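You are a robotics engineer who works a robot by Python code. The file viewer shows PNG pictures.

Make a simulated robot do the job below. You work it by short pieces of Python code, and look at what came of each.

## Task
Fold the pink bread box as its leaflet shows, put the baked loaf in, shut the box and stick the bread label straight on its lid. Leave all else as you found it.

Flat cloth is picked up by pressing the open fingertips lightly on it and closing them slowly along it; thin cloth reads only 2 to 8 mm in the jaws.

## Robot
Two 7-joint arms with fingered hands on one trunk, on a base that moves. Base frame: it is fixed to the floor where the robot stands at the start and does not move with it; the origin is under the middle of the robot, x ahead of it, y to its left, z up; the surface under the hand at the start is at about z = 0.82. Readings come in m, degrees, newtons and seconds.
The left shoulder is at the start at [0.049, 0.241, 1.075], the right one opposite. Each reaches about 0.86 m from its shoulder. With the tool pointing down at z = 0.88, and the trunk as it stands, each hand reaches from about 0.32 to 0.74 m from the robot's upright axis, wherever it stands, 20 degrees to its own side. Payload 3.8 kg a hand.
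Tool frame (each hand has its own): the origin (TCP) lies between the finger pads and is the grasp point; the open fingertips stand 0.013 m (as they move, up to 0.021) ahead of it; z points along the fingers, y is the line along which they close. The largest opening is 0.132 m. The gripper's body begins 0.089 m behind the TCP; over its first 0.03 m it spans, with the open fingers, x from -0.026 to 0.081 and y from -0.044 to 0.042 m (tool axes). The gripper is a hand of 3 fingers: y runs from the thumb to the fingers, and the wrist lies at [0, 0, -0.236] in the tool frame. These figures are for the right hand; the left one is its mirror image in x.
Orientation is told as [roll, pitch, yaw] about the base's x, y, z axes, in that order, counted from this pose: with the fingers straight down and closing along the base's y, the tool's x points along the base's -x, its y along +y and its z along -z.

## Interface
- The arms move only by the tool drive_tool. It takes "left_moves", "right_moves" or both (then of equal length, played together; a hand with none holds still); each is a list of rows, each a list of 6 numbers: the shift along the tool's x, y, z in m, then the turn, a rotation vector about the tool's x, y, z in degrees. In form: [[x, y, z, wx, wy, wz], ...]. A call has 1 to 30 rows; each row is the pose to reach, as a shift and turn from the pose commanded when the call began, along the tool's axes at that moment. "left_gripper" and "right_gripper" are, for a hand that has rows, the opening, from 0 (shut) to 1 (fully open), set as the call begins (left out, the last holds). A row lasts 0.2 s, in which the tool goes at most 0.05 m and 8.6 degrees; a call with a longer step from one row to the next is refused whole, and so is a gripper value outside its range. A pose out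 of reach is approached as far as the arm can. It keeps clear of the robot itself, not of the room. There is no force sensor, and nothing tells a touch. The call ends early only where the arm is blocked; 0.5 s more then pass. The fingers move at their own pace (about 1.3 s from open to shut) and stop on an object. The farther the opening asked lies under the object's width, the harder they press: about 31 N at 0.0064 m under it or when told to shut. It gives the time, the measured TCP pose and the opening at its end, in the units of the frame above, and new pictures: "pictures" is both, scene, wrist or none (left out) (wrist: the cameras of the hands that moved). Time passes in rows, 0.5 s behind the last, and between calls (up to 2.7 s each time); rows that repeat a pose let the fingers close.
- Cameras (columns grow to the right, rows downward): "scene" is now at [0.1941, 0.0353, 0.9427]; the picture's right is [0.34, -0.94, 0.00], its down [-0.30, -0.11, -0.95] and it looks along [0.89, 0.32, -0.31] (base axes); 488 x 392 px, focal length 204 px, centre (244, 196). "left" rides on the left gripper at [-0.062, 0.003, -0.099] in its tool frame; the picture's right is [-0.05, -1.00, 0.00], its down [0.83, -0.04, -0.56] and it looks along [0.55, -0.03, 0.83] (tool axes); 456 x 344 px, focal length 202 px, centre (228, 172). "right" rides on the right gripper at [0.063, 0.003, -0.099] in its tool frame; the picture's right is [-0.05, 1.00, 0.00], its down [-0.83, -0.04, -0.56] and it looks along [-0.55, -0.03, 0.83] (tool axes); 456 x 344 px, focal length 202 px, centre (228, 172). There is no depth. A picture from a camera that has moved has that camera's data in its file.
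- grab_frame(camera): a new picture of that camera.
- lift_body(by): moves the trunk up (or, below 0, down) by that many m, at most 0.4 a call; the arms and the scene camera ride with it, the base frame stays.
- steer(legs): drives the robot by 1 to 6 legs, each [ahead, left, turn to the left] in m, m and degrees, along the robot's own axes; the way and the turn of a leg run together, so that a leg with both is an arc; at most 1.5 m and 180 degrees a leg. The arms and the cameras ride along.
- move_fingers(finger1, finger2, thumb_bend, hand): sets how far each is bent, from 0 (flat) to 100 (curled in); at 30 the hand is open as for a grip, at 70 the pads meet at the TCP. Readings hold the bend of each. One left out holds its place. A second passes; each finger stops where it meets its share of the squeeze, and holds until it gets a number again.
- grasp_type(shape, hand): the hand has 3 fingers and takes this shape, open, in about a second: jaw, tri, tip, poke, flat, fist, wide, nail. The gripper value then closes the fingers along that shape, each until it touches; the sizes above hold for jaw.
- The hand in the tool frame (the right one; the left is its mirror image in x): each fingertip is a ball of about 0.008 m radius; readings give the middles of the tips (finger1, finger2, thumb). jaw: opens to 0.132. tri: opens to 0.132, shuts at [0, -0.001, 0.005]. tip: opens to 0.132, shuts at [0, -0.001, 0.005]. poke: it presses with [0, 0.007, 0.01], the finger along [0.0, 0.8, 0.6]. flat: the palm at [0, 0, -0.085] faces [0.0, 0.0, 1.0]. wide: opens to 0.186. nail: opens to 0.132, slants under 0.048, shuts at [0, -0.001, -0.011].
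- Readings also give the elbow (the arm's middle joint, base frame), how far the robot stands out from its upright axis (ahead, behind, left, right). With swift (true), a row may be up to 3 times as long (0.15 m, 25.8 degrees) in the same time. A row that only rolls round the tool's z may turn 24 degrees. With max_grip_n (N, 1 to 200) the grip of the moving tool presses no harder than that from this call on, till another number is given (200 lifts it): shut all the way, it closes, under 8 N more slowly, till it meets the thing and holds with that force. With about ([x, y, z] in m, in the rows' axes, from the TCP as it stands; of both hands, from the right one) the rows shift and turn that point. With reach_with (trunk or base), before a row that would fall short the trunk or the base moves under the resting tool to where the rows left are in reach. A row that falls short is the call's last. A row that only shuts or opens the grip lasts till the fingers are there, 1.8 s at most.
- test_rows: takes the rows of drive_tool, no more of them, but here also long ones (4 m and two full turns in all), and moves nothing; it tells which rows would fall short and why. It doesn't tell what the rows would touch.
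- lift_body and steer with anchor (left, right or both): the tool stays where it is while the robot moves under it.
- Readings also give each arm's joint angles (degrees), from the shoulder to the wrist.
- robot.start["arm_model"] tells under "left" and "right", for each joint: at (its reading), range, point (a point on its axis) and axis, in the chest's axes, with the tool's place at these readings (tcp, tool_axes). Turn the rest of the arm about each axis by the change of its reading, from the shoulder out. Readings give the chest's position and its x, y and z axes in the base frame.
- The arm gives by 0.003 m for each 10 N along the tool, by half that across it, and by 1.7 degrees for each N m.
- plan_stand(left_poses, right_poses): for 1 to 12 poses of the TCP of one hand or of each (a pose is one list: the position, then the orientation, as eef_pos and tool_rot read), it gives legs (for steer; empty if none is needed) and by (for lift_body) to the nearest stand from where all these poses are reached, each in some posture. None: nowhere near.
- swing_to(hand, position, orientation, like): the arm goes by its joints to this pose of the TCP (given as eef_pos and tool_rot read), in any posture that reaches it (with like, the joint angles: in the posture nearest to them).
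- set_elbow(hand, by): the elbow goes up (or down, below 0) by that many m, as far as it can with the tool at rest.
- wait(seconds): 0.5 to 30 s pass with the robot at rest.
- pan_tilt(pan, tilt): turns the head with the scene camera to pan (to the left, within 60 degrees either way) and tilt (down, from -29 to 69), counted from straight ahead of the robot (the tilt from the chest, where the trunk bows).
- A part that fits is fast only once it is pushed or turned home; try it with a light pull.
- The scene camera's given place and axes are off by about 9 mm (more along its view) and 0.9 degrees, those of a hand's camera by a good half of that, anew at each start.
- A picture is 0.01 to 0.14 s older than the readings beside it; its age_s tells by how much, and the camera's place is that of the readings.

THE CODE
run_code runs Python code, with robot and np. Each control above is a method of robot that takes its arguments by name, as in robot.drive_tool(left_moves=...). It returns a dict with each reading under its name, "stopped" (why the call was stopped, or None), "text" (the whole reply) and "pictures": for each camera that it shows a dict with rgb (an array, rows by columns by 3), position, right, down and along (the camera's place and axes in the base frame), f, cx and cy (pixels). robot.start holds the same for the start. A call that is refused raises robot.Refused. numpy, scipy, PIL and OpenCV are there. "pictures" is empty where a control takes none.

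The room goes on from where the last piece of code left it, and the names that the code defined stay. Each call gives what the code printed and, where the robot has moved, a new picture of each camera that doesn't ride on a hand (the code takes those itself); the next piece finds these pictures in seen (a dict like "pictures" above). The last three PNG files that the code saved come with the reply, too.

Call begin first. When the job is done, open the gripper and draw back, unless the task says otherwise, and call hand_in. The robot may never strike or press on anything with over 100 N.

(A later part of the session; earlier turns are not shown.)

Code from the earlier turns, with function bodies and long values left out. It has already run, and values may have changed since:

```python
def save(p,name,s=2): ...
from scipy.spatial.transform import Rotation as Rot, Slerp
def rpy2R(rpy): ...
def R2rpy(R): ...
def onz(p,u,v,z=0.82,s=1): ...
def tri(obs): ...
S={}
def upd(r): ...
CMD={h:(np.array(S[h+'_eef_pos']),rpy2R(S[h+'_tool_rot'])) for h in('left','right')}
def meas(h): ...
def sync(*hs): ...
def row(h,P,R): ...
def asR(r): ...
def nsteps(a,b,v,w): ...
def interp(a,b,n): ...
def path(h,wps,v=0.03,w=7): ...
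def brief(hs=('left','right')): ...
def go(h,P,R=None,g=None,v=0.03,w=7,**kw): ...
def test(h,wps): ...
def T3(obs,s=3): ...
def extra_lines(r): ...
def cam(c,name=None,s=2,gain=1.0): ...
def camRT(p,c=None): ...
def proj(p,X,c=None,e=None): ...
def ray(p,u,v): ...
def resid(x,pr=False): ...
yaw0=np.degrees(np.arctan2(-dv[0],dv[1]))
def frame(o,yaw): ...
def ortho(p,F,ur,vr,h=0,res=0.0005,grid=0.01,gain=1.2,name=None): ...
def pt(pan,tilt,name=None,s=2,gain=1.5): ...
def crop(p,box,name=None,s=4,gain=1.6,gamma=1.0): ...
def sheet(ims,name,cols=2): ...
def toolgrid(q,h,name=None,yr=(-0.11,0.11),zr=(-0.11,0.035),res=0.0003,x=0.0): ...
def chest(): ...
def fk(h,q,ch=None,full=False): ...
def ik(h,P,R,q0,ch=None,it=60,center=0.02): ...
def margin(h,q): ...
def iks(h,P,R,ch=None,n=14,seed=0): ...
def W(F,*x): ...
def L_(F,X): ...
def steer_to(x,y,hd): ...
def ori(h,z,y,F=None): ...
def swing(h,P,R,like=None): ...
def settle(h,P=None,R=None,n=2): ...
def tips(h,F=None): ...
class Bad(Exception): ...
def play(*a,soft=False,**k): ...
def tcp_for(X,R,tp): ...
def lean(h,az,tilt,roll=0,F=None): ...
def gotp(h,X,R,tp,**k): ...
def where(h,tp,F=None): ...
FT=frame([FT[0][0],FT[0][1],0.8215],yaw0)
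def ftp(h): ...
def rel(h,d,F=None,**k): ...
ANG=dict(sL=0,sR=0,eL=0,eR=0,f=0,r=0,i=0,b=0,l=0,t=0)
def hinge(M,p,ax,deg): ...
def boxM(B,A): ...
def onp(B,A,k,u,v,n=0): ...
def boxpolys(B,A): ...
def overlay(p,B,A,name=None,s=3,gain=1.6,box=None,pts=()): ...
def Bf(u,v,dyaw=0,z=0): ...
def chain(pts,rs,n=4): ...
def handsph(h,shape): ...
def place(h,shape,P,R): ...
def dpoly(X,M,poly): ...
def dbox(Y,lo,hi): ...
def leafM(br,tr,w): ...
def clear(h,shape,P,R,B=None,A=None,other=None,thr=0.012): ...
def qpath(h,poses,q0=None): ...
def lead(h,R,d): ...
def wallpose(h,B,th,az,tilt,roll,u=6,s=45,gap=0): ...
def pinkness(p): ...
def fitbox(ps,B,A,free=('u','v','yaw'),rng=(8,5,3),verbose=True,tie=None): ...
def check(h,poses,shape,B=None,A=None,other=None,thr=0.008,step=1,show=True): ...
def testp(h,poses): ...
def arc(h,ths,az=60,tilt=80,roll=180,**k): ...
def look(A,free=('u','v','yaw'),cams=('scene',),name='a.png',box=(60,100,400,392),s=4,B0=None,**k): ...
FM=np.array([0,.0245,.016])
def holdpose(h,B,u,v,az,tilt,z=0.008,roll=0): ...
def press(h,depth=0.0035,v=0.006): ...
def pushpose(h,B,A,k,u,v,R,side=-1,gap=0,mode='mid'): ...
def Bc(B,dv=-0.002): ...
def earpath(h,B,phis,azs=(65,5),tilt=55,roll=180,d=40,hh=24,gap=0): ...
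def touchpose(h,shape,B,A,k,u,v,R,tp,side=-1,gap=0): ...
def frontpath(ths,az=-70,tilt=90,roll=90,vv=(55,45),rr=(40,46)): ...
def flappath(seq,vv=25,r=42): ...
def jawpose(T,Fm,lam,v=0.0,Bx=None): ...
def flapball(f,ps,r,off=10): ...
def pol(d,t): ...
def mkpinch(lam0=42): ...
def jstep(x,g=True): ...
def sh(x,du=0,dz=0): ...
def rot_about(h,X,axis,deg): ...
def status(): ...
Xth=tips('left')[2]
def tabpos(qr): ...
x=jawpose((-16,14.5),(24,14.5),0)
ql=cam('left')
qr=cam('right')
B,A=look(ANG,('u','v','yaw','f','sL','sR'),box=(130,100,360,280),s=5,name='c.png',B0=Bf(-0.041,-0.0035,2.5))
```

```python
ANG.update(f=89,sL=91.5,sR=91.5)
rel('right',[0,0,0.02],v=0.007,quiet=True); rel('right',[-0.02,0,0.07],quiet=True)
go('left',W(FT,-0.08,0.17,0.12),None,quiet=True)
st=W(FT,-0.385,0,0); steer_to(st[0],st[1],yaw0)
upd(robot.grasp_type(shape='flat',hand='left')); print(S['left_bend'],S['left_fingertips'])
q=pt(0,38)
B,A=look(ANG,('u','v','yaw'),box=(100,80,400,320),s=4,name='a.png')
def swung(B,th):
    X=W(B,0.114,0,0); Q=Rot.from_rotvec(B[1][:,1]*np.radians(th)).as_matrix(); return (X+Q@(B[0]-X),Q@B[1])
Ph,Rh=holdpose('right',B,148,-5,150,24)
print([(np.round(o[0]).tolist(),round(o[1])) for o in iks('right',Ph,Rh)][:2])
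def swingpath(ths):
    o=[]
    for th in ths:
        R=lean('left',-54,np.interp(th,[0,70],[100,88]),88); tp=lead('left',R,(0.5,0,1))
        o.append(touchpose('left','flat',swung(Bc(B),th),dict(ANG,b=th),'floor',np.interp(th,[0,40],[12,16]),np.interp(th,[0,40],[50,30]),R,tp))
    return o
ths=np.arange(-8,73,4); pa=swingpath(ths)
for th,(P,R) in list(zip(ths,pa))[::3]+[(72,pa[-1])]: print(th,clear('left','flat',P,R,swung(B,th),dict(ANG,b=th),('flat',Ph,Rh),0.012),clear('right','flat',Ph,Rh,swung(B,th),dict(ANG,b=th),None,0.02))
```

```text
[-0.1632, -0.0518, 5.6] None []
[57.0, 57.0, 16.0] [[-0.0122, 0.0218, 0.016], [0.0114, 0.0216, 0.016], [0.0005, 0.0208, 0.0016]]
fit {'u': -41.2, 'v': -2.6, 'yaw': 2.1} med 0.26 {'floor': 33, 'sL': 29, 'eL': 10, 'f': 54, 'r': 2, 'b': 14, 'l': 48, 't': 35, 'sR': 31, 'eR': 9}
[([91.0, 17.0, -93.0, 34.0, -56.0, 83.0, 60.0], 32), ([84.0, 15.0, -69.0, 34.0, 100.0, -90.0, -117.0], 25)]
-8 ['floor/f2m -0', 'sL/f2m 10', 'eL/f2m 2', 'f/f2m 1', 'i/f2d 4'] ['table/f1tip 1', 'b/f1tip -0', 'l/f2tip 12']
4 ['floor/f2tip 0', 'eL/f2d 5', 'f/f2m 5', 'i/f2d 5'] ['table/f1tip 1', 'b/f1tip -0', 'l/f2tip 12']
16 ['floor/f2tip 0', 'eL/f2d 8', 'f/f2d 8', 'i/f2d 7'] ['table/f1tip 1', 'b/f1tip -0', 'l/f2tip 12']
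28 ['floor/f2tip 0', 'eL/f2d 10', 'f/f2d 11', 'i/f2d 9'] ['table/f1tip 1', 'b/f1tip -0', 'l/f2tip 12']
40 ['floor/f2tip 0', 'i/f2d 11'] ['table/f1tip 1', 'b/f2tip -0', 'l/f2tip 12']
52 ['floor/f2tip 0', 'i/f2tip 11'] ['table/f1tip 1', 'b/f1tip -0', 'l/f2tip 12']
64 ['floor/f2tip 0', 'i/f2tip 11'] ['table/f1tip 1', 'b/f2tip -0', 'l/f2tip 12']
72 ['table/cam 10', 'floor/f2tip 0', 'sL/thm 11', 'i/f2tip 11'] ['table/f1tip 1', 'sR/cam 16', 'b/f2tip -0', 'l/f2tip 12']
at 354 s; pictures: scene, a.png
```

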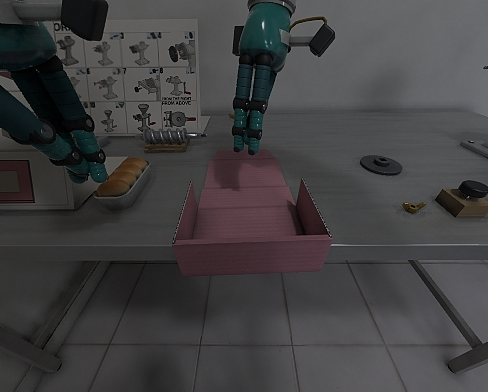

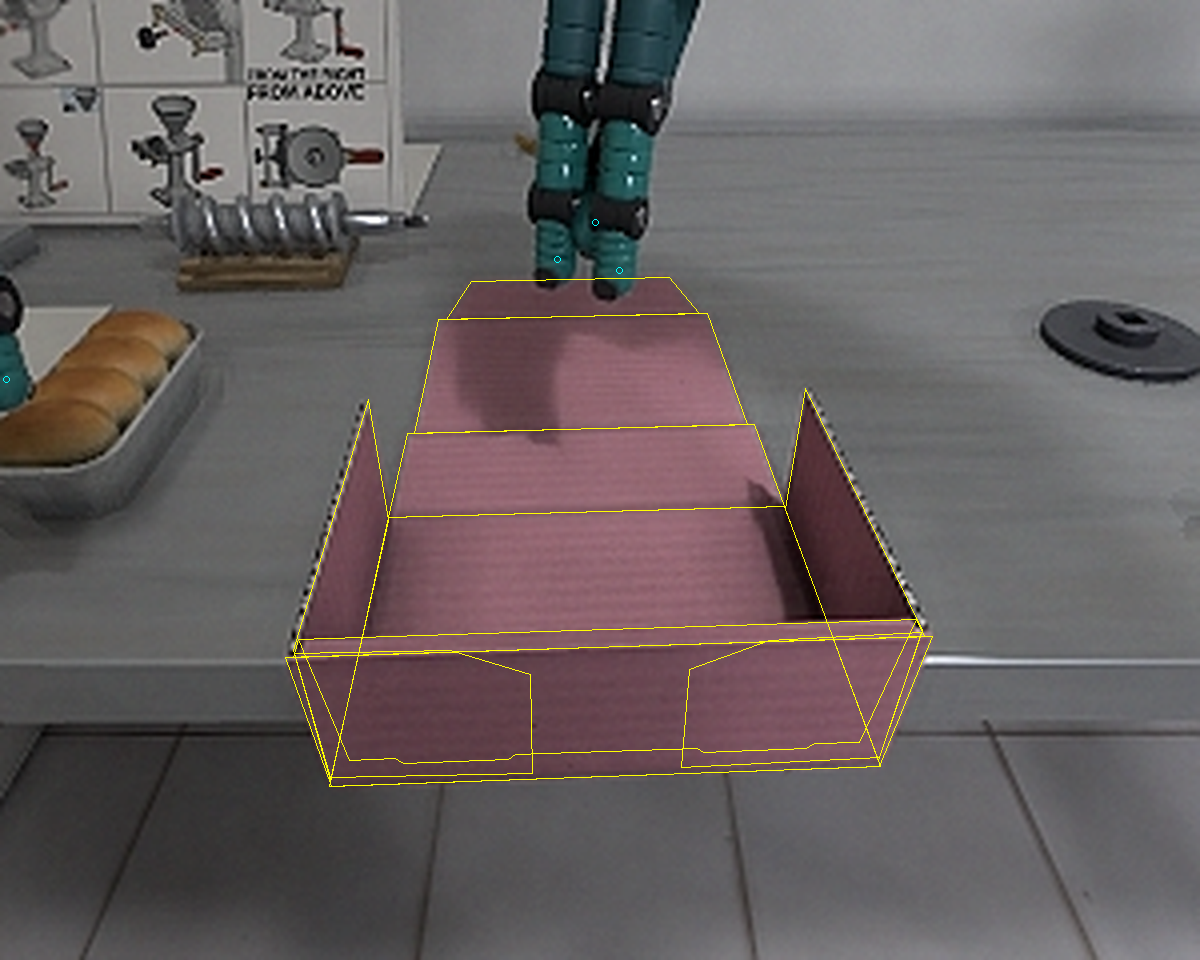

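```python
FL1=np.array([.012,.0225,.016])
Ph,Rh=holdpose('right',B,148,-5,150,24,z=0.025)
play(Rr=path('right',[(Ph+[0,0,0.04],Rh),(Ph,Rh)])); settle('right')
ths=np.arange(-8,73,4); pa=swingpath(ths); p0=pa[0]
ap=path('left',[(W(FT,-0.04,0.17,0.08),lean('left',-70,45,0)),(W(FT,-0.06,0.17,0.06),lean('left',-60,75,70)),(p0[0]+FT[1]@[-0.05,0.09,0.0],p0[1]),(p0[0]+FT[1]@[-0.03,0.02,-0.005],p0[1]),p0],0.02)
check('left',ap,'flat',B,ANG,('flat',)+meas('right'),thr=0.008,step=2); t=testp('left',ap+pa); print(t); assert 'every' in t
for th,(P,R) in zip(ths,pa):
    c=[x for x in clear('left','flat',P,R,None,None,None,0.012)]
    if c: print(th,c)
play(L=ap); settle('left'); settle('right'); press('right',0.0035)
play(L=pa[1:11])
q=cam('scene'); overlay(q,swung(B,ths[10]),dict(ANG,b=ths[10]),'a.png',s=4,box=(100,60,400,300),pts=tips('left'))
```

```text
right [0.3526, -0.0196, 0.8513] [24.3, 0.1, 65.8] gap 0.0 err [-1.2 -0.2  0.1] elb [0.2068, -0.2251, 1.1425] q [91.2, 17.9, -88.7, 36.0, 120.6, -85.6, -118.4]
left n 35 ik err 0.1223 ang 34.5 margin 2 end q [ -21.    6.   -9.  101.   98.  -51. -170.]
every row is in reach
72 ['table/cam 10']
left [0.1948, 0.0503, 0.7801] [169.9, 80.0, -58.5] gap 0.0 err [-0.6 -1.7 -2. ] elb [-0.1543, 0.3747, 0.9081] q [11.3, 39.0, -51.9, 88.5, 17.1, 40.1, -78.4]
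press [[142.3719 -15.4236   6.8609]
 [153.772    5.3993   7.4806]
 [154.2973  -9.0789  20.0499]] [55.0, 55.0, 16.0] [ 0.1 -0.   2.4]
left [0.2073, 0.0402, 0.8525] [154.9, 85.0, -73.8] gap 0.0 err [-0.3  1.6  0.3] elb [-0.1579, 0.4029, 0.9322] q [10.6, 45.4, -46.6, 108.6, 19.8, 19.5, -76.8]
at 374 s; pictures: scene, a.png
```

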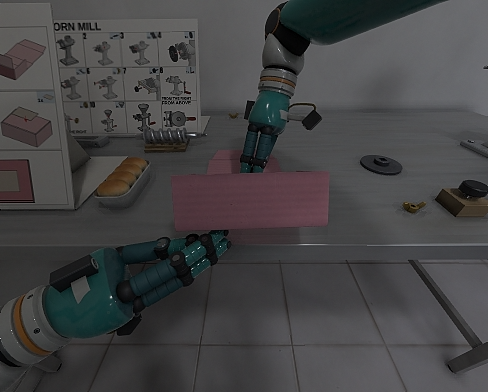

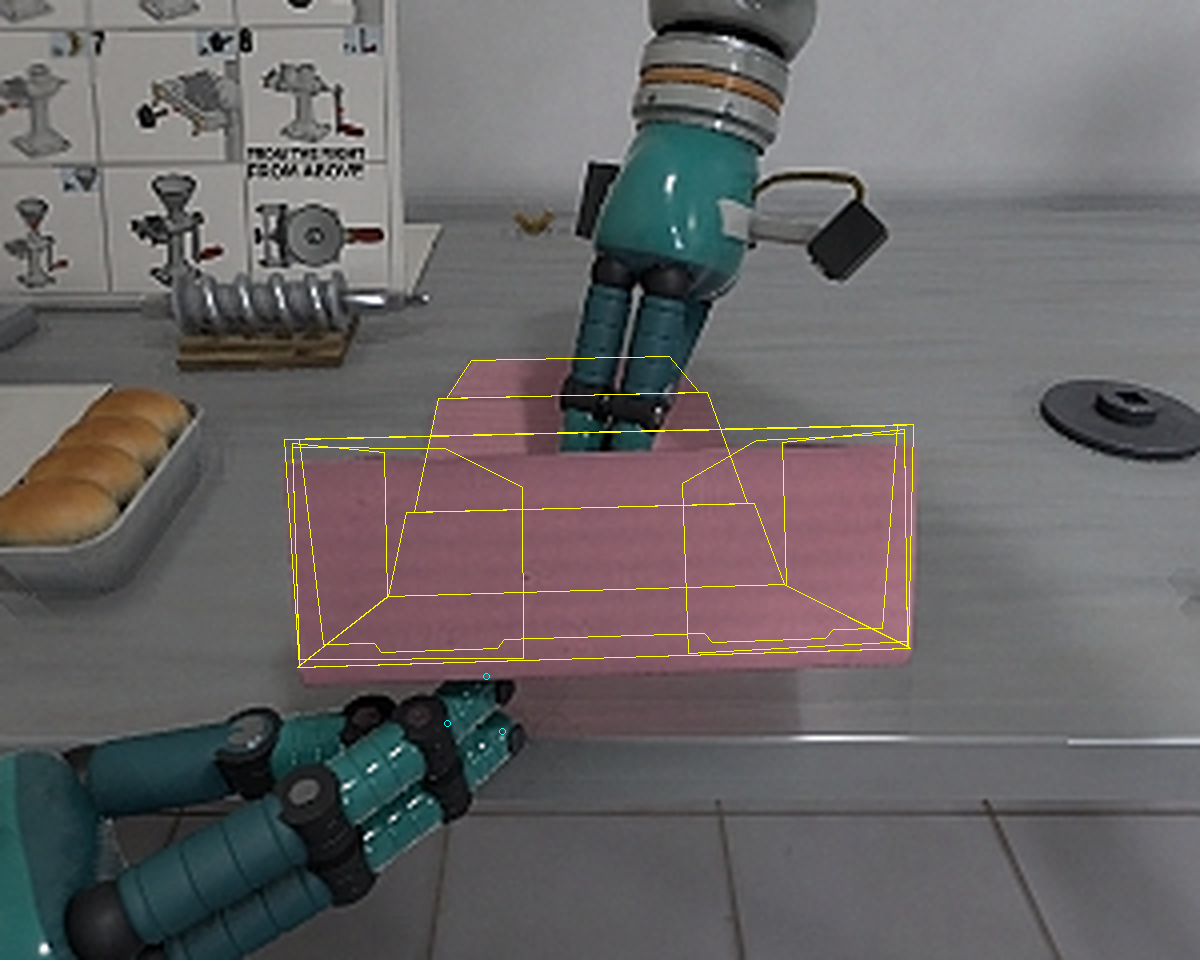

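```python
play(L=pa[11:]+[pa[-1]]*3)
q=cam('scene'); overlay(q,swung(B,70),dict(ANG,b=70),'a.png',s=4,box=(100,60,400,300),pts=tips('left'))
# come back to where the tray stays by itself
play(L=pa[::-1][1:])
q=cam('scene'); overlay(q,swung(B,35),dict(ANG,b=35),'b.png',s=4,box=(100,60,400,300),pts=tips('left'))
qr=cam('right'); overlay(qr,swung(B,35),dict(ANG,b=35),'c.png',s=2)
```

```text
left [0.2579, 0.0437, 0.8988] [48.8, 87.1, -179.7] gap 0.0 err [ 1.1  1.2 -1. ] elb [-0.1134, 0.4251, 0.9593] q [19.5, 50.0, -44.1, 115.2, 24.0, 3.9, -70.5]
left [0.1947, 0.0541, 0.7833] [167.7, 79.9, -61.0] gap 0.0 err [-0.7  2.1  1.2] elb [-0.1543, 0.3761, 0.9132] q [11.4, 39.8, -52.0, 88.9, 17.3, 40.1, -77.7]
at 381 s; pictures: scene, a.png, b.png, c.png
```

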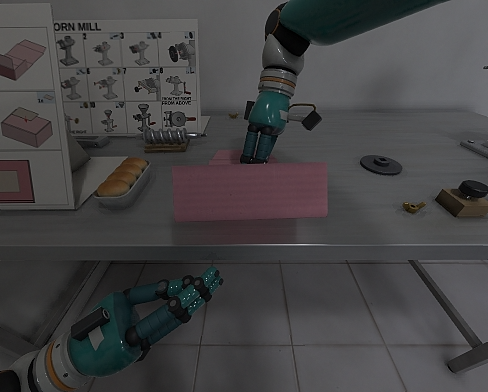

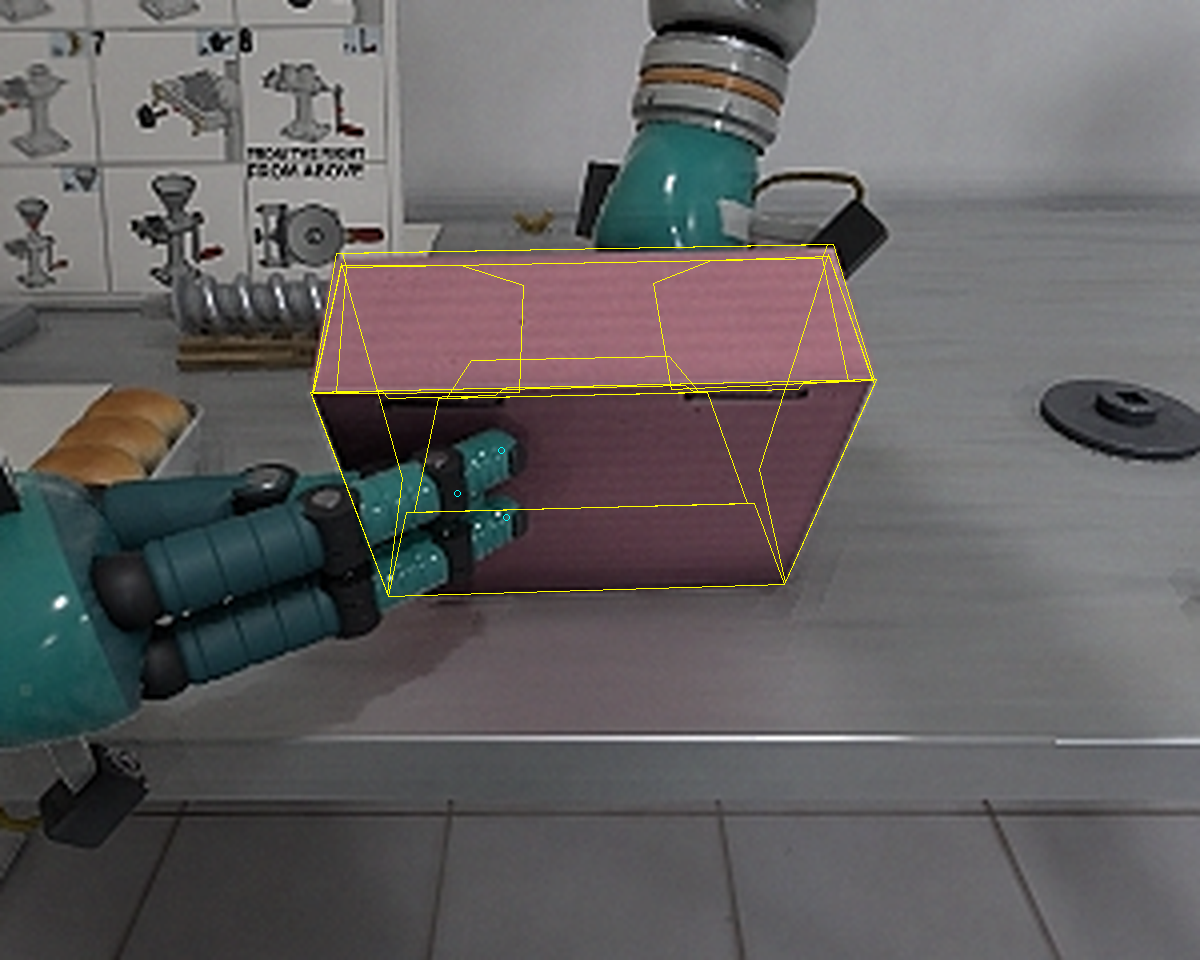

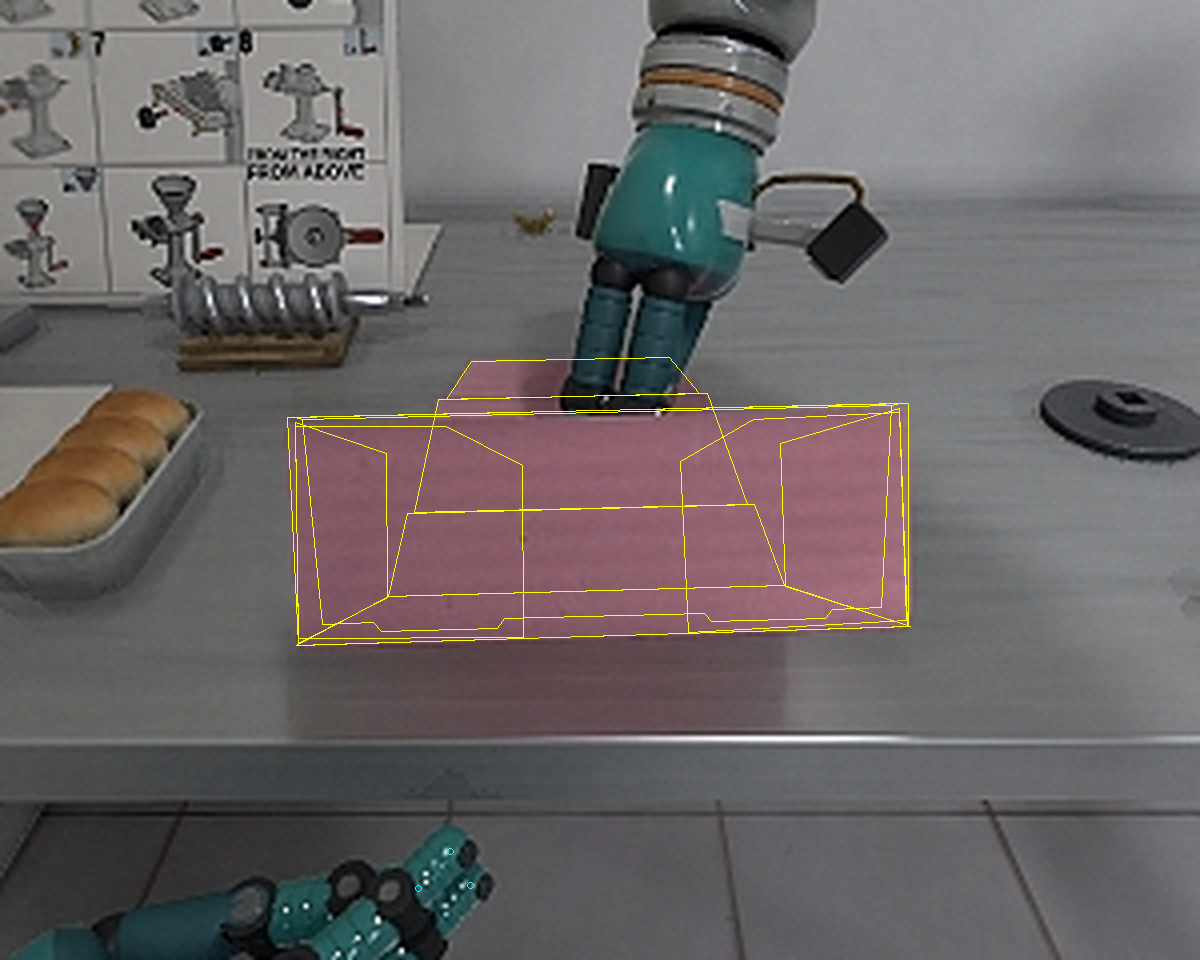

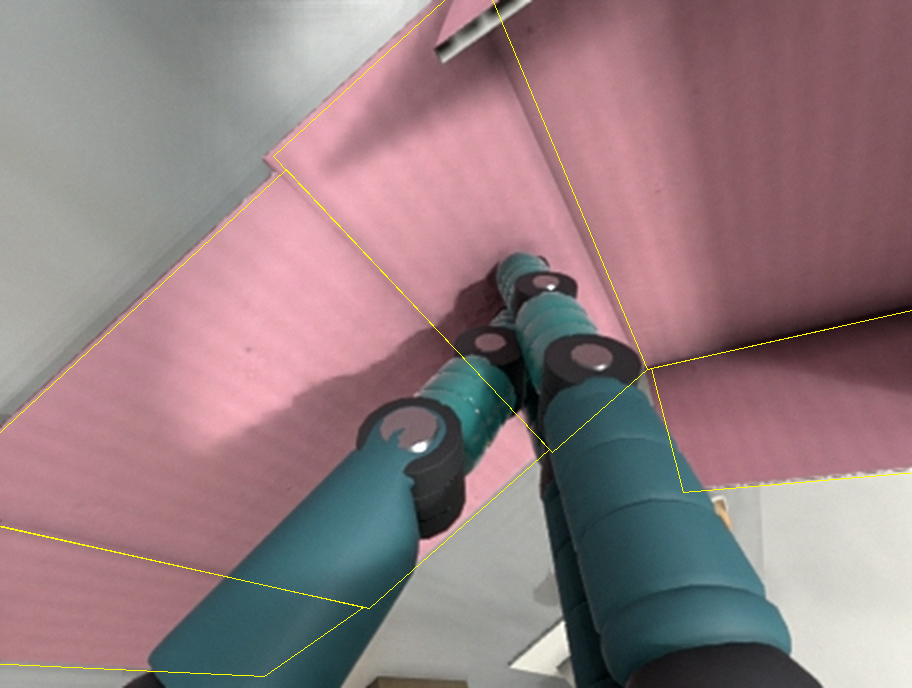

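```python
play(L=path('left',[(CMD['left'][0]+FT[1]@[-0.05,0.08,0.0],None),(W(FT,-0.07,0.17,0.06),lean('left',-60,75,70))]))
rel('right',[0,0,0.02],v=0.005,quiet=True); rel('right',[0,0,0.02],quiet=True)
q=cam('scene'); overlay(q,swung(B,35),dict(ANG,b=35),'a.png',s=4,box=(100,60,400,300),pts=tips('right'))
# press the floor down: fingertips follow a point 35 mm from the back crease
Rh=lean('right',150,22); pp=[]
for th,gap in[(35,18),(35,8),(30,0),(24,0),(18,0),(12,0),(6,0),(0,0)]:
    Bs=swung(B,th); X=onp(Bs,ANG,'floor',76,-3,8+gap+(3 if th>5 else 0)); pp.append((tcp_for(X,Rh,FM),Rh)); print(th,clear('right','flat',*pp[-1],Bs,dict(ANG,b=35),None,0.012))
```

```text
left [0.1361, 0.151, 0.8812] [51.3, 64.8, 179.7] gap 0.0 err [ 1.4  4.3 -0.3] elb [-0.1764, 0.5058, 1.1133] q [8.4, 82.7, -48.0, 127.5, 31.3, 16.0, -53.5]
35 []
35 ['floor/f1tip 7']
30 ['floor/f1tip -0']
24 ['floor/f1tip 0']
18 ['floor/f1tip 1']
12 ['table/f1tip 12', 'floor/f1tip 2']
6 ['table/f1tip 8', 'floor/f1tip 2']
0 ['table/f1tip 1', 'floor/f1tip -0']
at 385 s; pictures: scene, a.png
```

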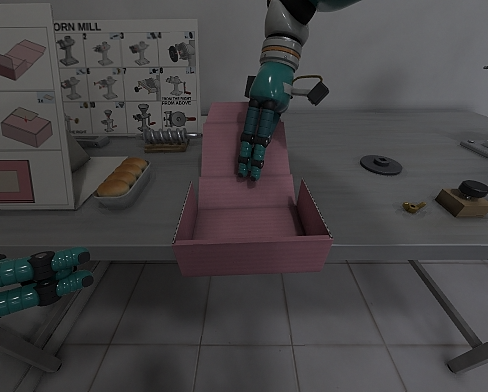

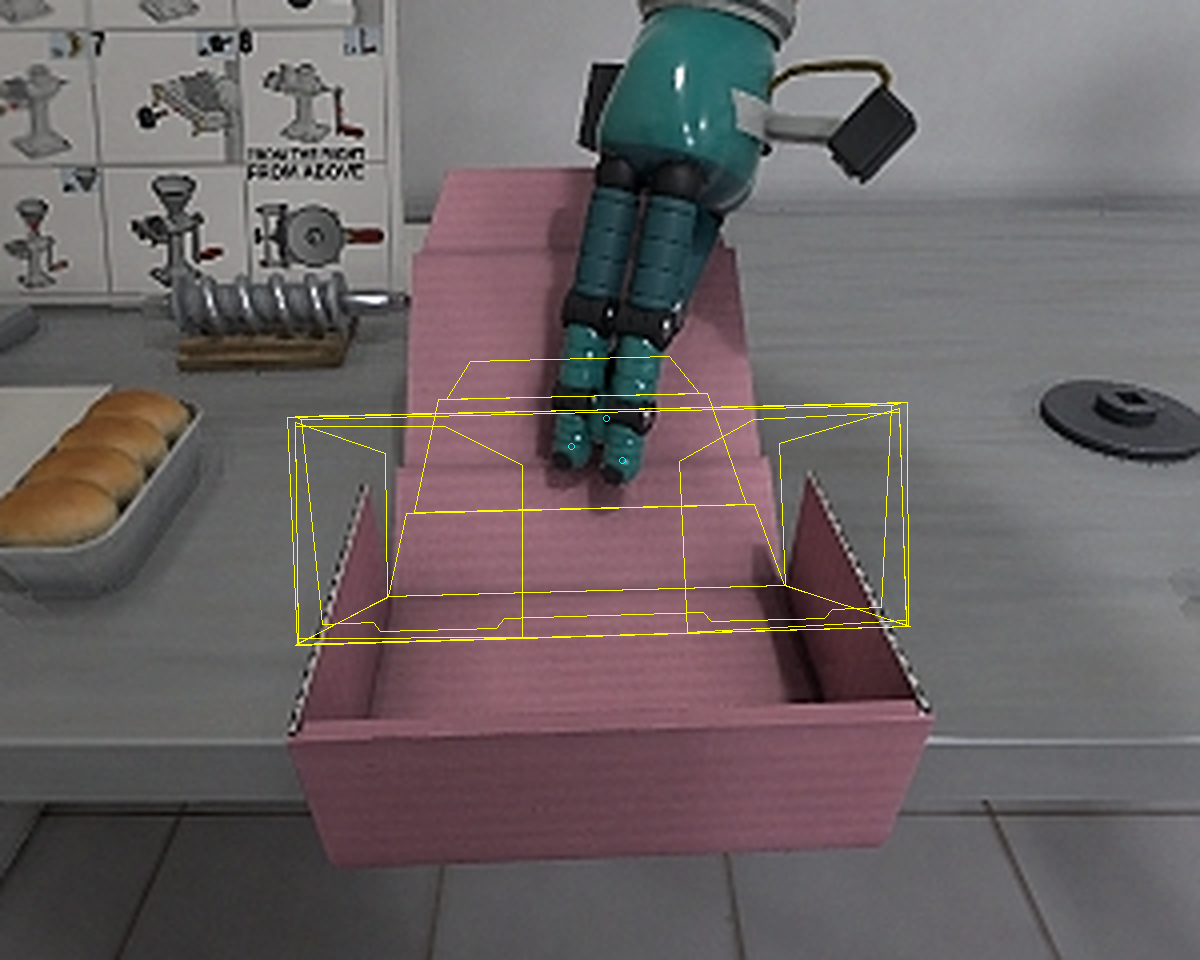

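```python
play(Rr=path('right',[(W(FT,0.07,-0.03,0.13),None),(W(FT,0.08,-0.19,0.15),lean('right',100,20))]))
B,A=look(dict(ANG,b=30),('u','v','yaw','b','l','t'),box=(100,60,400,300),s=4,name='a.png',rng=(14,9,5,3))
ANG.update(b=A['b'],l=A['l'],t=A['t'])
Ph,Rh=holdpose('left',B,72,5,-60,18,z=0.025); print(clear('left','flat',Ph-[0,0,0.017],Rh,B,dict(ANG,b=100,l=0),None,0.025))
pl_=path('left',[(W(FT,-0.04,0.17,0.11),lean('left',-60,45,0)),(W(FT,0.0,0.12,0.12),Rh),(Ph+[0,0,0.07],Rh),(Ph,Rh)]); check('left',pl_,'flat',B,ANG,('flat',)+meas('right'),step=2); t=testp('left',pl_); print(t); assert 'every' in t
play(L=pl_); settle('left'); press('left',0.0025)
P,R=CMD['left']; x=rot_about('left',P+R@FM,(0,0,1),-2.0)
go('left',x[0]+FT[1]@[0.04,0,0],x[1],v=0.006)
B,A=look(ANG,('u','v','yaw','b'),box=(100,60,400,300),s=4,name='b.png',B0=Bf(-0.004,-0.003,1),rng=(12,8,5,3))
```

```text
right [0.3211, -0.1972, 0.9714] [20.1, 0.3, 15.6] gap 0.0 err [ 2.1 -0.2 -0.1] elb [0.1389, -0.4815, 1.2684] q [100.8, 70.7, -95.0, 98.1, 121.2, -63.8, -61.4]
fit {'u': -41.8, 'v': -2.7, 'yaw': 2.1, 'b': 32.7, 'l': -0.2, 't': 0.1} med 0.24 {'floor': 34, 'sL': 26, 'eL': 9, 'f': 54, 'r': 2, 'b': 12, 'l': 46, 't': 44, 'sR': 27, 'eR': 10}
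['table/f1tip 1', 'floor/f1tip -0', 'sL/thp 13', 'b/f2m 13', 'l/pack 3', 't/pack 10']
left n 22 ik err 0.0001 ang 0.0 margin 3 end q [ 79.  47. -79. 116.  67. -65.  28.]
every row is in reach
left [0.2329, 0.0154, 0.8526] [17.8, -0.2, -144.7] gap 0.0 err [-1.   0.3 -1.5] elb [0.0812, 0.3488, 1.0352] q [59.9, 39.5, -56.7, 115.1, 59.5, -83.4, 18.6]
press [[60.78    2.7505  7.1477]
 [82.2844 14.4868  7.8032]
 [68.3443 15.425  20.3783]] [56.0, 56.0, 16.0] [-0.9  3.   3.2]
left [0.2743, 0.0227, 0.8359] [18.1, 0.3, -146.0] gap 0.0 err [-0.2  3.2  2.2] elb [0.087, 0.343, 1.0354] q [60.8, 38.3, -56.8, 105.4, 60.8, -79.1, 9.7]
fit {'u': -3.5, 'v': -1.6, 'yaw': 0.4, 'b': 32.8} med 0.27 {'floor': 32, 'sL': 21, 'eL': 17, 'f': 54, 'r': 2, 'b': 5, 'l': 23, 't': 42, 'sR': 31, 'eR': 20}
at 397 s; pictures: scene, a.png, b.png
```

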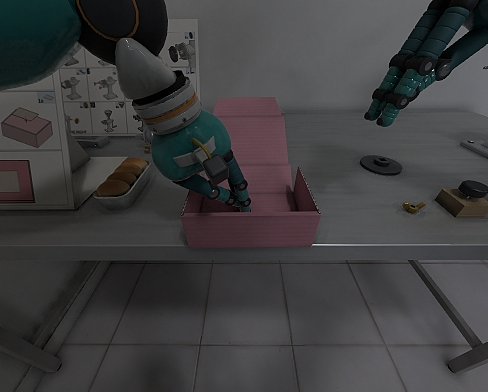

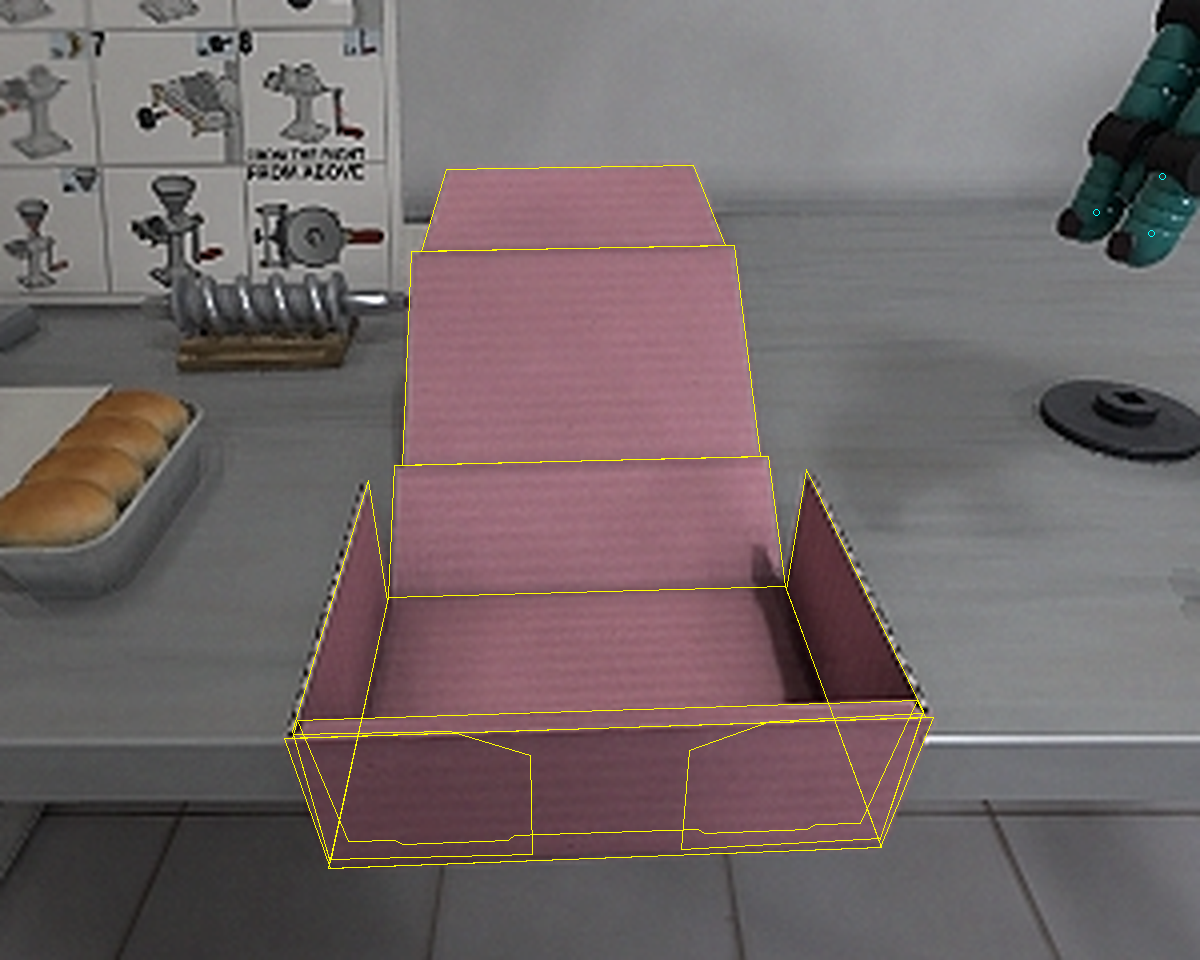

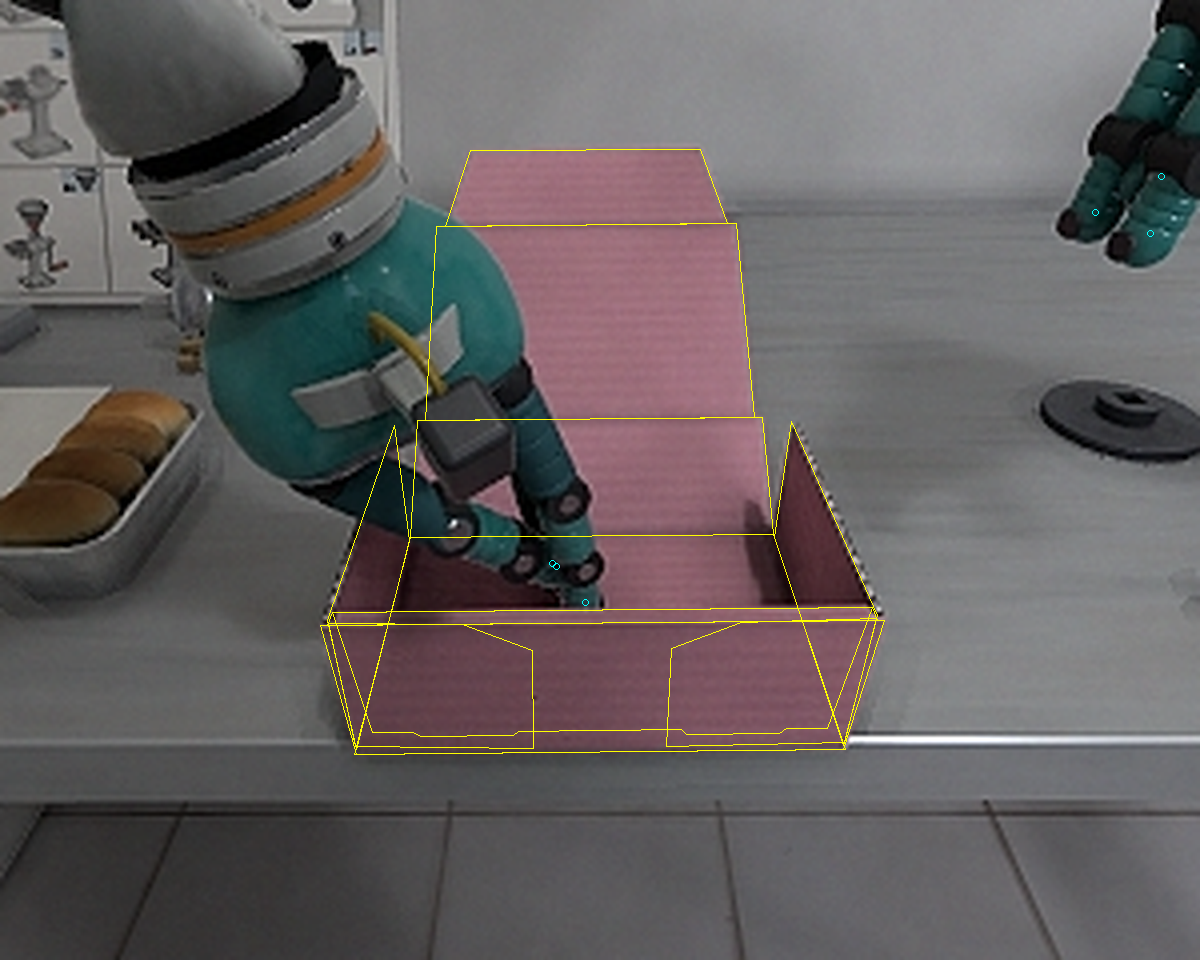

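```python
ANG.update(b=33,l=0,t=0)
def backpath(ths,azs,tilts,roll,vv=(-66,-35),r=46,Bx=None):
    o=[];As=[]
    for th in ths:
        A=dict(ANG,b=th); R=lean('right',np.interp(th,[33,100],azs),np.interp(th,[33,100],tilts),roll); tp=lead('right',R,(-1,0,0))
        o.append(touchpose('right','flat',Bx or Bc(B),A,'b',114+r,np.interp(th,[45,90],vv),R,tp)); As.append(A)
    return o,As
c0,C0=chest()
oth=('flat',)+meas('left')
for azs,tilts,roll in(((95,115),(72,60),180),((95,115),(75,50),0),((100,125),(75,45),0)):
    print(azs,tilts,roll)
    pa,As=backpath([26,33,50,70,90,110,130],azs,tilts,roll)
    for (P,R),A in zip(pa,As): print('  ',A['b'],clear('right','flat',P,R,B,A,None,0.008))
    for d in(0,0.05,0.09):
        ch=(c0+FT[1][:,0]*d,C0)
        print(' step',d,[[(np.round(o[0]).tolist(),round(o[1])) for o in iks('right',*pa[k],ch=ch,n=6)][:1] for k in(1,4)])
```

```text
(95, 115) (72, 60) 180
   26 ['table/f1m -3', 'b/thd 1', 'l/thd 2']
   33 ['table/f1m 5', 'b/thd 1', 'l/thd 2']
   50 ['b/f2tip -0', 'l/thd 0']
   70 ['b/f2tip -0', 'l/thm 4']
   90 ['b/f2tip -0']
   110 ['sR/f2m 4', 'b/f2tip -0']
   130 ['sR/f2m -10', 'b/f2tip -0']
 step 0 [[([71.0, 38.0, -85.0, 41.0, -7.0, 71.0, -114.0], 39)], [([67.0, 30.0, -46.0, 46.0, -59.0, 87.0, -95.0], 28)]]
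 step 0.05 [[([68.0, 49.0, -85.0, 64.0, -8.0, 59.0, -115.0], 56)], [([58.0, 37.0, -45.0, 68.0, -60.0, 80.0, -86.0], 35)]]
 step 0.09 [[([65.0, 55.0, -83.0, 77.0, -10.0, 52.0, -114.0], 58)], [([52.0, 41.0, -43.0, 81.0, -62.0, 76.0, -81.0], 39)]]
(95, 115) (75, 50) 0
   26 ['table/palm -28', 'disc/wrist -28', 'b/f1m 1', 'l/f1m 4']
   33 ['table/palm -26', 'disc/wrist -22', 'b/f1m 1', 'l/f1m 3']
   50 ['table/palm 5', 'b/f1m -0', 'l/f1m 0']
   70 ['b/f1d -0', 'l/f1m -1']
   90 ['b/f1tip -0', 'l/f1d 2']
   110 ['b/f1tip -0', 'l/f1d 5']
   130 ['sR/thm 2', 'b/f1tip -0', 'l/f1tip 6']
 step 0 [[], [([80.0, 35.0, -88.0, 43.0, -27.0, 75.0, 72.0], 40)]]
 step 0.05 [[([64.0, 39.0, -84.0, 45.0, -5.0, 70.0, 58.0], 43)], [([79.0, 45.0, -90.0, 66.0, -27.0, 63.0, 76.0], 52)]]
 step 0.09 [[([62.0, 47.0, -86.0, 62.0, -4.0, 61.0, 56.0], 54)], [([79.0, 51.0, -92.0, 80.0, -28.0, 55.0, 78.0], 55)]]
(100, 125) (75, 45) 0
   26 ['table/palm -28', 'disc/wrist -26', 'b/f1m 1', 'l/f1m 3']
   33 ['table/palm -25', 'disc/wrist -20', 'b/f1m 1', 'l/f1m 3']
   50 ['b/f1m 0', 'l/f1m -0']
   70 ['b/f1d 0', 'l/f1m -1']
   90 ['b/f1tip -0', 'l/f1d 2']
   110 ['b/f1tip -0', 'l/f1d 5']
   130 ['b/f1tip -0', 'l/f1tip 6']
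 step 0 [[], [([83.0, 24.0, -88.0, 25.0, -33.0, 89.0, 66.0], 23)]]
 step 0.05 [[([65.0, 32.0, -83.0, 31.0, -9.0, 81.0, 58.0], 29)], [([82.0, 40.0, -90.0, 58.0, -33.0, 72.0, 74.0], 43)]]
 step 0.09 [[([63.0, 43.0, -85.0, 54.0, -7.0, 69.0, 57.0], 46)], [([82.0, 46.0, -92.0, 73.0, -33.0, 64.0, 77.0], 51)]]
at 397 s; pictures: none, as the robot has not moved
```

```python
rel('left',[0,0,0.012],v=0.005,quiet=True)
go('right',W(FT,0.02,-0.19,0.17),None,quiet=True)
r=upd(robot.steer(legs=[[0.07,0,0]],anchor='left')); sync(); print(r['stopped'],extra_lines(r),S['robot x, y, heading']); brief()
q=pt(0,42)
B,A=look(ANG,('u','v','yaw','b'),box=(80,40,420,330),s=4,name='a.png')
def lidpath(ths,azs=(100,118),tilts=(78,58),roll=0,vv=(-64,-45),r=125):
    o=[];As=[]
    for th in ths:
        A=dict(ANG,b=th,l=0); R=lean('right',np.interp(th,[33,90],azs),np.interp(th,[33,90],tilts),roll); tp=lead('right',R,(-1,0,0))
        o.append(touchpose('right','flat',Bc(B),A,'l',114+r,np.interp(th,[45,90],vv),R,tp)); As.append(A)
    return o,As
pa,As=lidpath(np.arange(27,94,5.5)); p0=pa[0]
Ph,Rh=holdpose('left',B,62,8,-52,20,z=0.008)
check('right',pa,'flat',B,As,('flat',Ph,Rh),thr=0.015,step=2)
ap=path('right',[(p0[0]+FT[1]@[0,-0.06,0.06],p0[1]),(p0[0]+FT[1]@[0,-0.06,0.0],p0[1]),p0],0.02)
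check('right',ap,'flat',B,ANG,None,thr=0.012,step=2); print(testp('right',ap+pa))
print(clear('left','flat',Ph,Rh,B,dict(ANG,b=88,l=18),None,0.03))
```

```text
None [] [-0.0973, -0.0467, 5.7]
left [0.2733, 0.0227, 0.8477] [18.4, 0.2, -146.0] gap 0.0 err [0. 0. 0.] elb [0.1347, 0.3612, 1.0315] q [57.4, 40.7, -57.6, 120.5, 57.3, -83.8, 20.4]
right [0.3277, -0.1945, 0.9905] [20.1, 0.2, 15.6] gap 0.0 err [0. 0. 0.] elb [0.1742, -0.5012, 1.2875] q [103.6, 78.4, -95.5, 112.8, 119.2, -61.9, -54.0]
fit {'u': -1.9, 'v': -1.2, 'yaw': 0.4, 'b': 32.6} med 0.2 {'floor': 33, 'sL': 17, 'eL': 11, 'f': 54, 'r': 2, 'b': 8, 'l': 23, 't': 42, 'sR': 28, 'eR': 6}
   0 ['table/palm -1', 'disc/wrist 5', 'l/f1m 1']
   2 ['l/f1m 1']
   4 ['l/f1m 0']
   6 ['l/f1m 0']
   8 ['l/f1m -0', 't/f1m 14']
   10 ['l/f1tip -0', 't/f1m 13']
   12 ['l/f1tip -0']
right n 13 ik err 0.0550 ang 7.7 margin 2 end q [  83.   16.  -10.    4.   79. -113. -115.]
   12 ['table/palm -1', 'disc/palm -19']
   14 ['table/palm -1', 'disc/palm 0']
right n 16 ik err 0.0358 ang 1.6 margin 2 end q [  69.   18.   -3.    4.   94.  -98. -118.]
right hand would fall short: row 6, 7, 8, 9, 10 (row 6: the arm is stretched; short by 0.022 m and 4.0 degrees; another posture of the arm reaches the last pose; with reach_with the robot looks for a place from which the rows are in reach)
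['table/f1tip 1', 'floor/f1tip -0', 'sL/thp 12', 'eL/thp 18', 'f/thp 19', 'r/thp 13', 'i/thp 13']
at 402 s; pictures: scene, a.png
```

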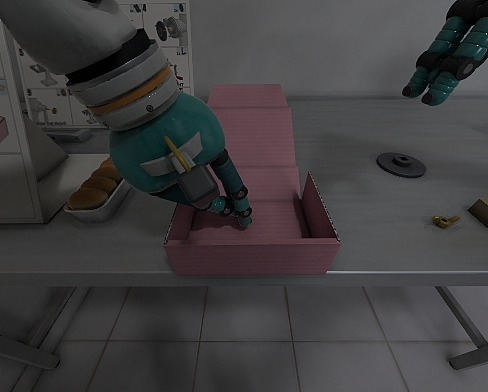

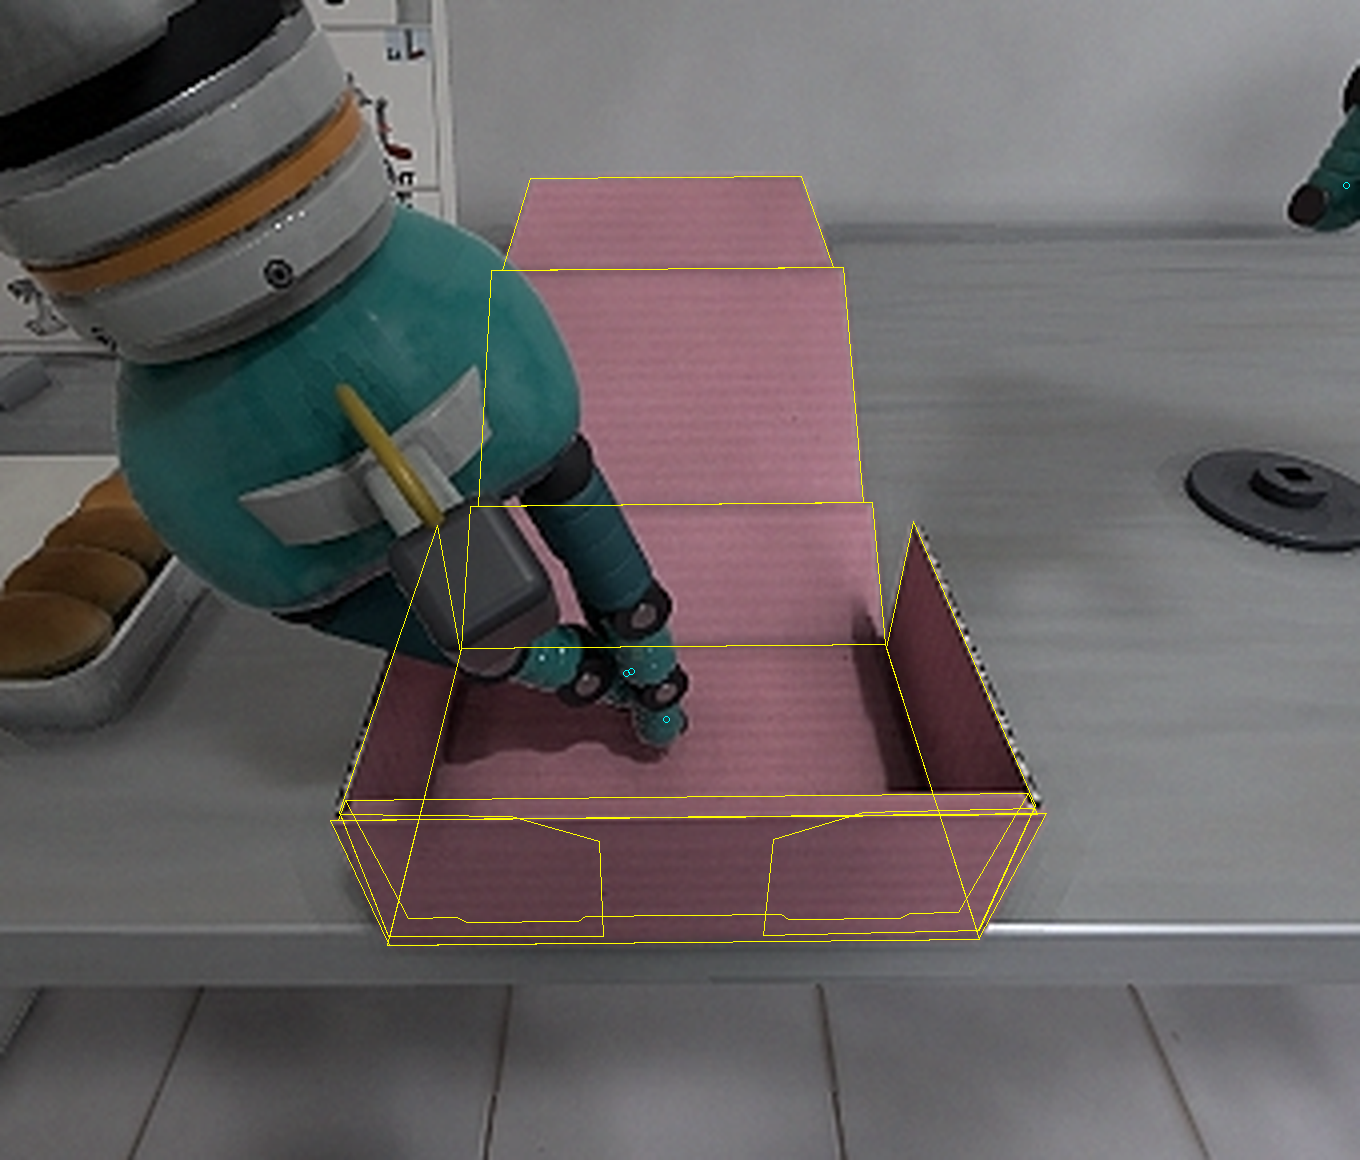

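```python
def lidpath(ths,azs=(78,112),tilts=(72,58),roll=0,vv=(-66,-50),r=(148,120)):
    o=[];As=[]
    for th in ths:
        A=dict(ANG,b=th,l=0); R=lean('right',np.interp(th,[36,85],azs),np.interp(th,[33,90],tilts),roll); tp=lead('right',R,(-1,0,0))
        o.append(touchpose('right','flat',Bc(B),A,'l',114+np.interp(th,[40,90],r),np.interp(th,[45,90],vv),R,tp)); As.append(A)
    return o,As
pa,As=lidpath(np.arange(29,95,5)); p0=pa[0]
check('right',pa,'flat',B,As,('flat',Ph,Rh),thr=0.015,step=2)
ap=path('right',[(p0[0]+FT[1]@[0,-0.04,0.06],p0[1]),(p0[0]+FT[1]@[0,-0.03,0.004],p0[1]),p0],0.02)
check('right',ap,'flat',B,ANG,None,thr=0.012,step=1); print(testp('right',ap+pa))
```

```text
0 ['l/f1m 1', 't/f1m 15']
   2 ['l/f1m 1', 't/f1m 12']
   4 ['l/f1m 1', 't/f1m 12']
   6 ['l/f1m 1', 't/f1m 12']
   8 ['l/f1m 0', 't/f1m 12']
   10 ['l/f1m -0', 't/f1m 12']
   12 ['l/f1tip -0']
right n 14 ik err 0.0000 ang 0.0 margin 28 end q [ 55.  42. -35.  78. 115. -85. -77.]
   14 ['l/f1m 11']
right n 15 ik err 0.0000 ang 0.0 margin 35 end q [ 44.  23.  -7.  57.  97. -73. -84.]
every row is in reach
at 402 s; pictures: scene
```

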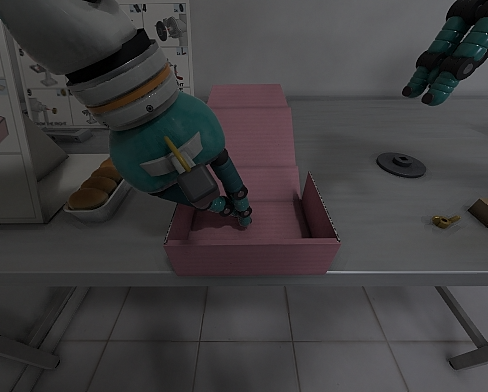

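```python
pa,As=lidpath(np.arange(27,95,5),vv=(-60,-50)); p0=pa[0]
check('right',pa,'flat',B,As,('flat',Ph,Rh),thr=0.012,step=4)
ap=path('right',[(p0[0]+FT[1]@[0,-0.05,0.06],p0[1]),(p0[0]+FT[1]@[0,-0.04,0.002],p0[1]),p0],0.02)
check('right',ap,'flat',B,ANG,None,thr=0.010,step=1)
Ph2,Rh2=holdpose('left',B,62,8,-52,20,z=0.02); go('left',Ph2,Rh2,v=0.01); settle('left'); press('left',0.003)
play(Rr=ap); settle('right')
q=cam('scene'); overlay(q,B,ANG,'a.png',s=3,pts=tips('right'))
play(Rr=pa[1:])
Bn,A=look(dict(ANG,b=85,l=12),('b','l','t'),box=(80,0,420,330),s=3,name='b.png',rng=(14,9,5,3))
```

```text
0 ['l/f1m 1']
   4 ['l/f1m 1', 't/f1m 11']
   8 ['l/f1m 0', 't/f1m 10']
   12 ['l/f1tip -0']
right n 14 ik err 0.0000 ang 0.0 margin 28 end q [ 56.  41. -36.  77. 115. -86. -78.]
   13 ['disc/palm 2']
right n 17 ik err 0.0000 ang 0.0 margin 35 end q [ 45.  22.  -7.  54.  96. -73. -85.]
left [0.2592, 0.018, 0.8495] [19.9, 0.2, -136.4] gap 0.0 err [-1.1  0.   1.3] elb [0.1284, 0.3597, 1.0137] q [55.0, 39.3, -57.5, 125.0, 51.0, -86.9, 33.0]
press [[51.6912 -0.6178  6.125 ]
 [71.0265 14.4265  6.7736]
 [57.7682 12.1032 19.2591]] [56.0, 56.0, 16.0] [-0.2 -1.5  1.9]
right [0.4896, -0.0743, 0.8472] [72.0, 0.1, -6.2] gap 0.0 err [-2.5  0.8 -0.3] elb [0.1987, -0.3979, 1.0042] q [52.4, 37.7, -45.3, 55.3, 136.1, -55.8, -94.6]
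right [0.3653, -0.0718, 0.9298] [57.8, -0.1, 27.7] gap 0.0 err [-0.5  1.6 -1.4] elb [0.2221, -0.4341, 1.083] q [63.8, 49.1, -54.8, 77.4, 129.5, -75.1, -84.6]
fit {'b': 88.2, 'l': 7.2, 't': -5.5} med 0.38 {'floor': 33, 'sL': 8, 'eL': 11, 'f': 54, 'r': 2, 'b': 1, 'l': 21, 't': 15, 'sR': 30, 'eR': 7}
at 415 s; pictures: scene, a.png, b.png
```

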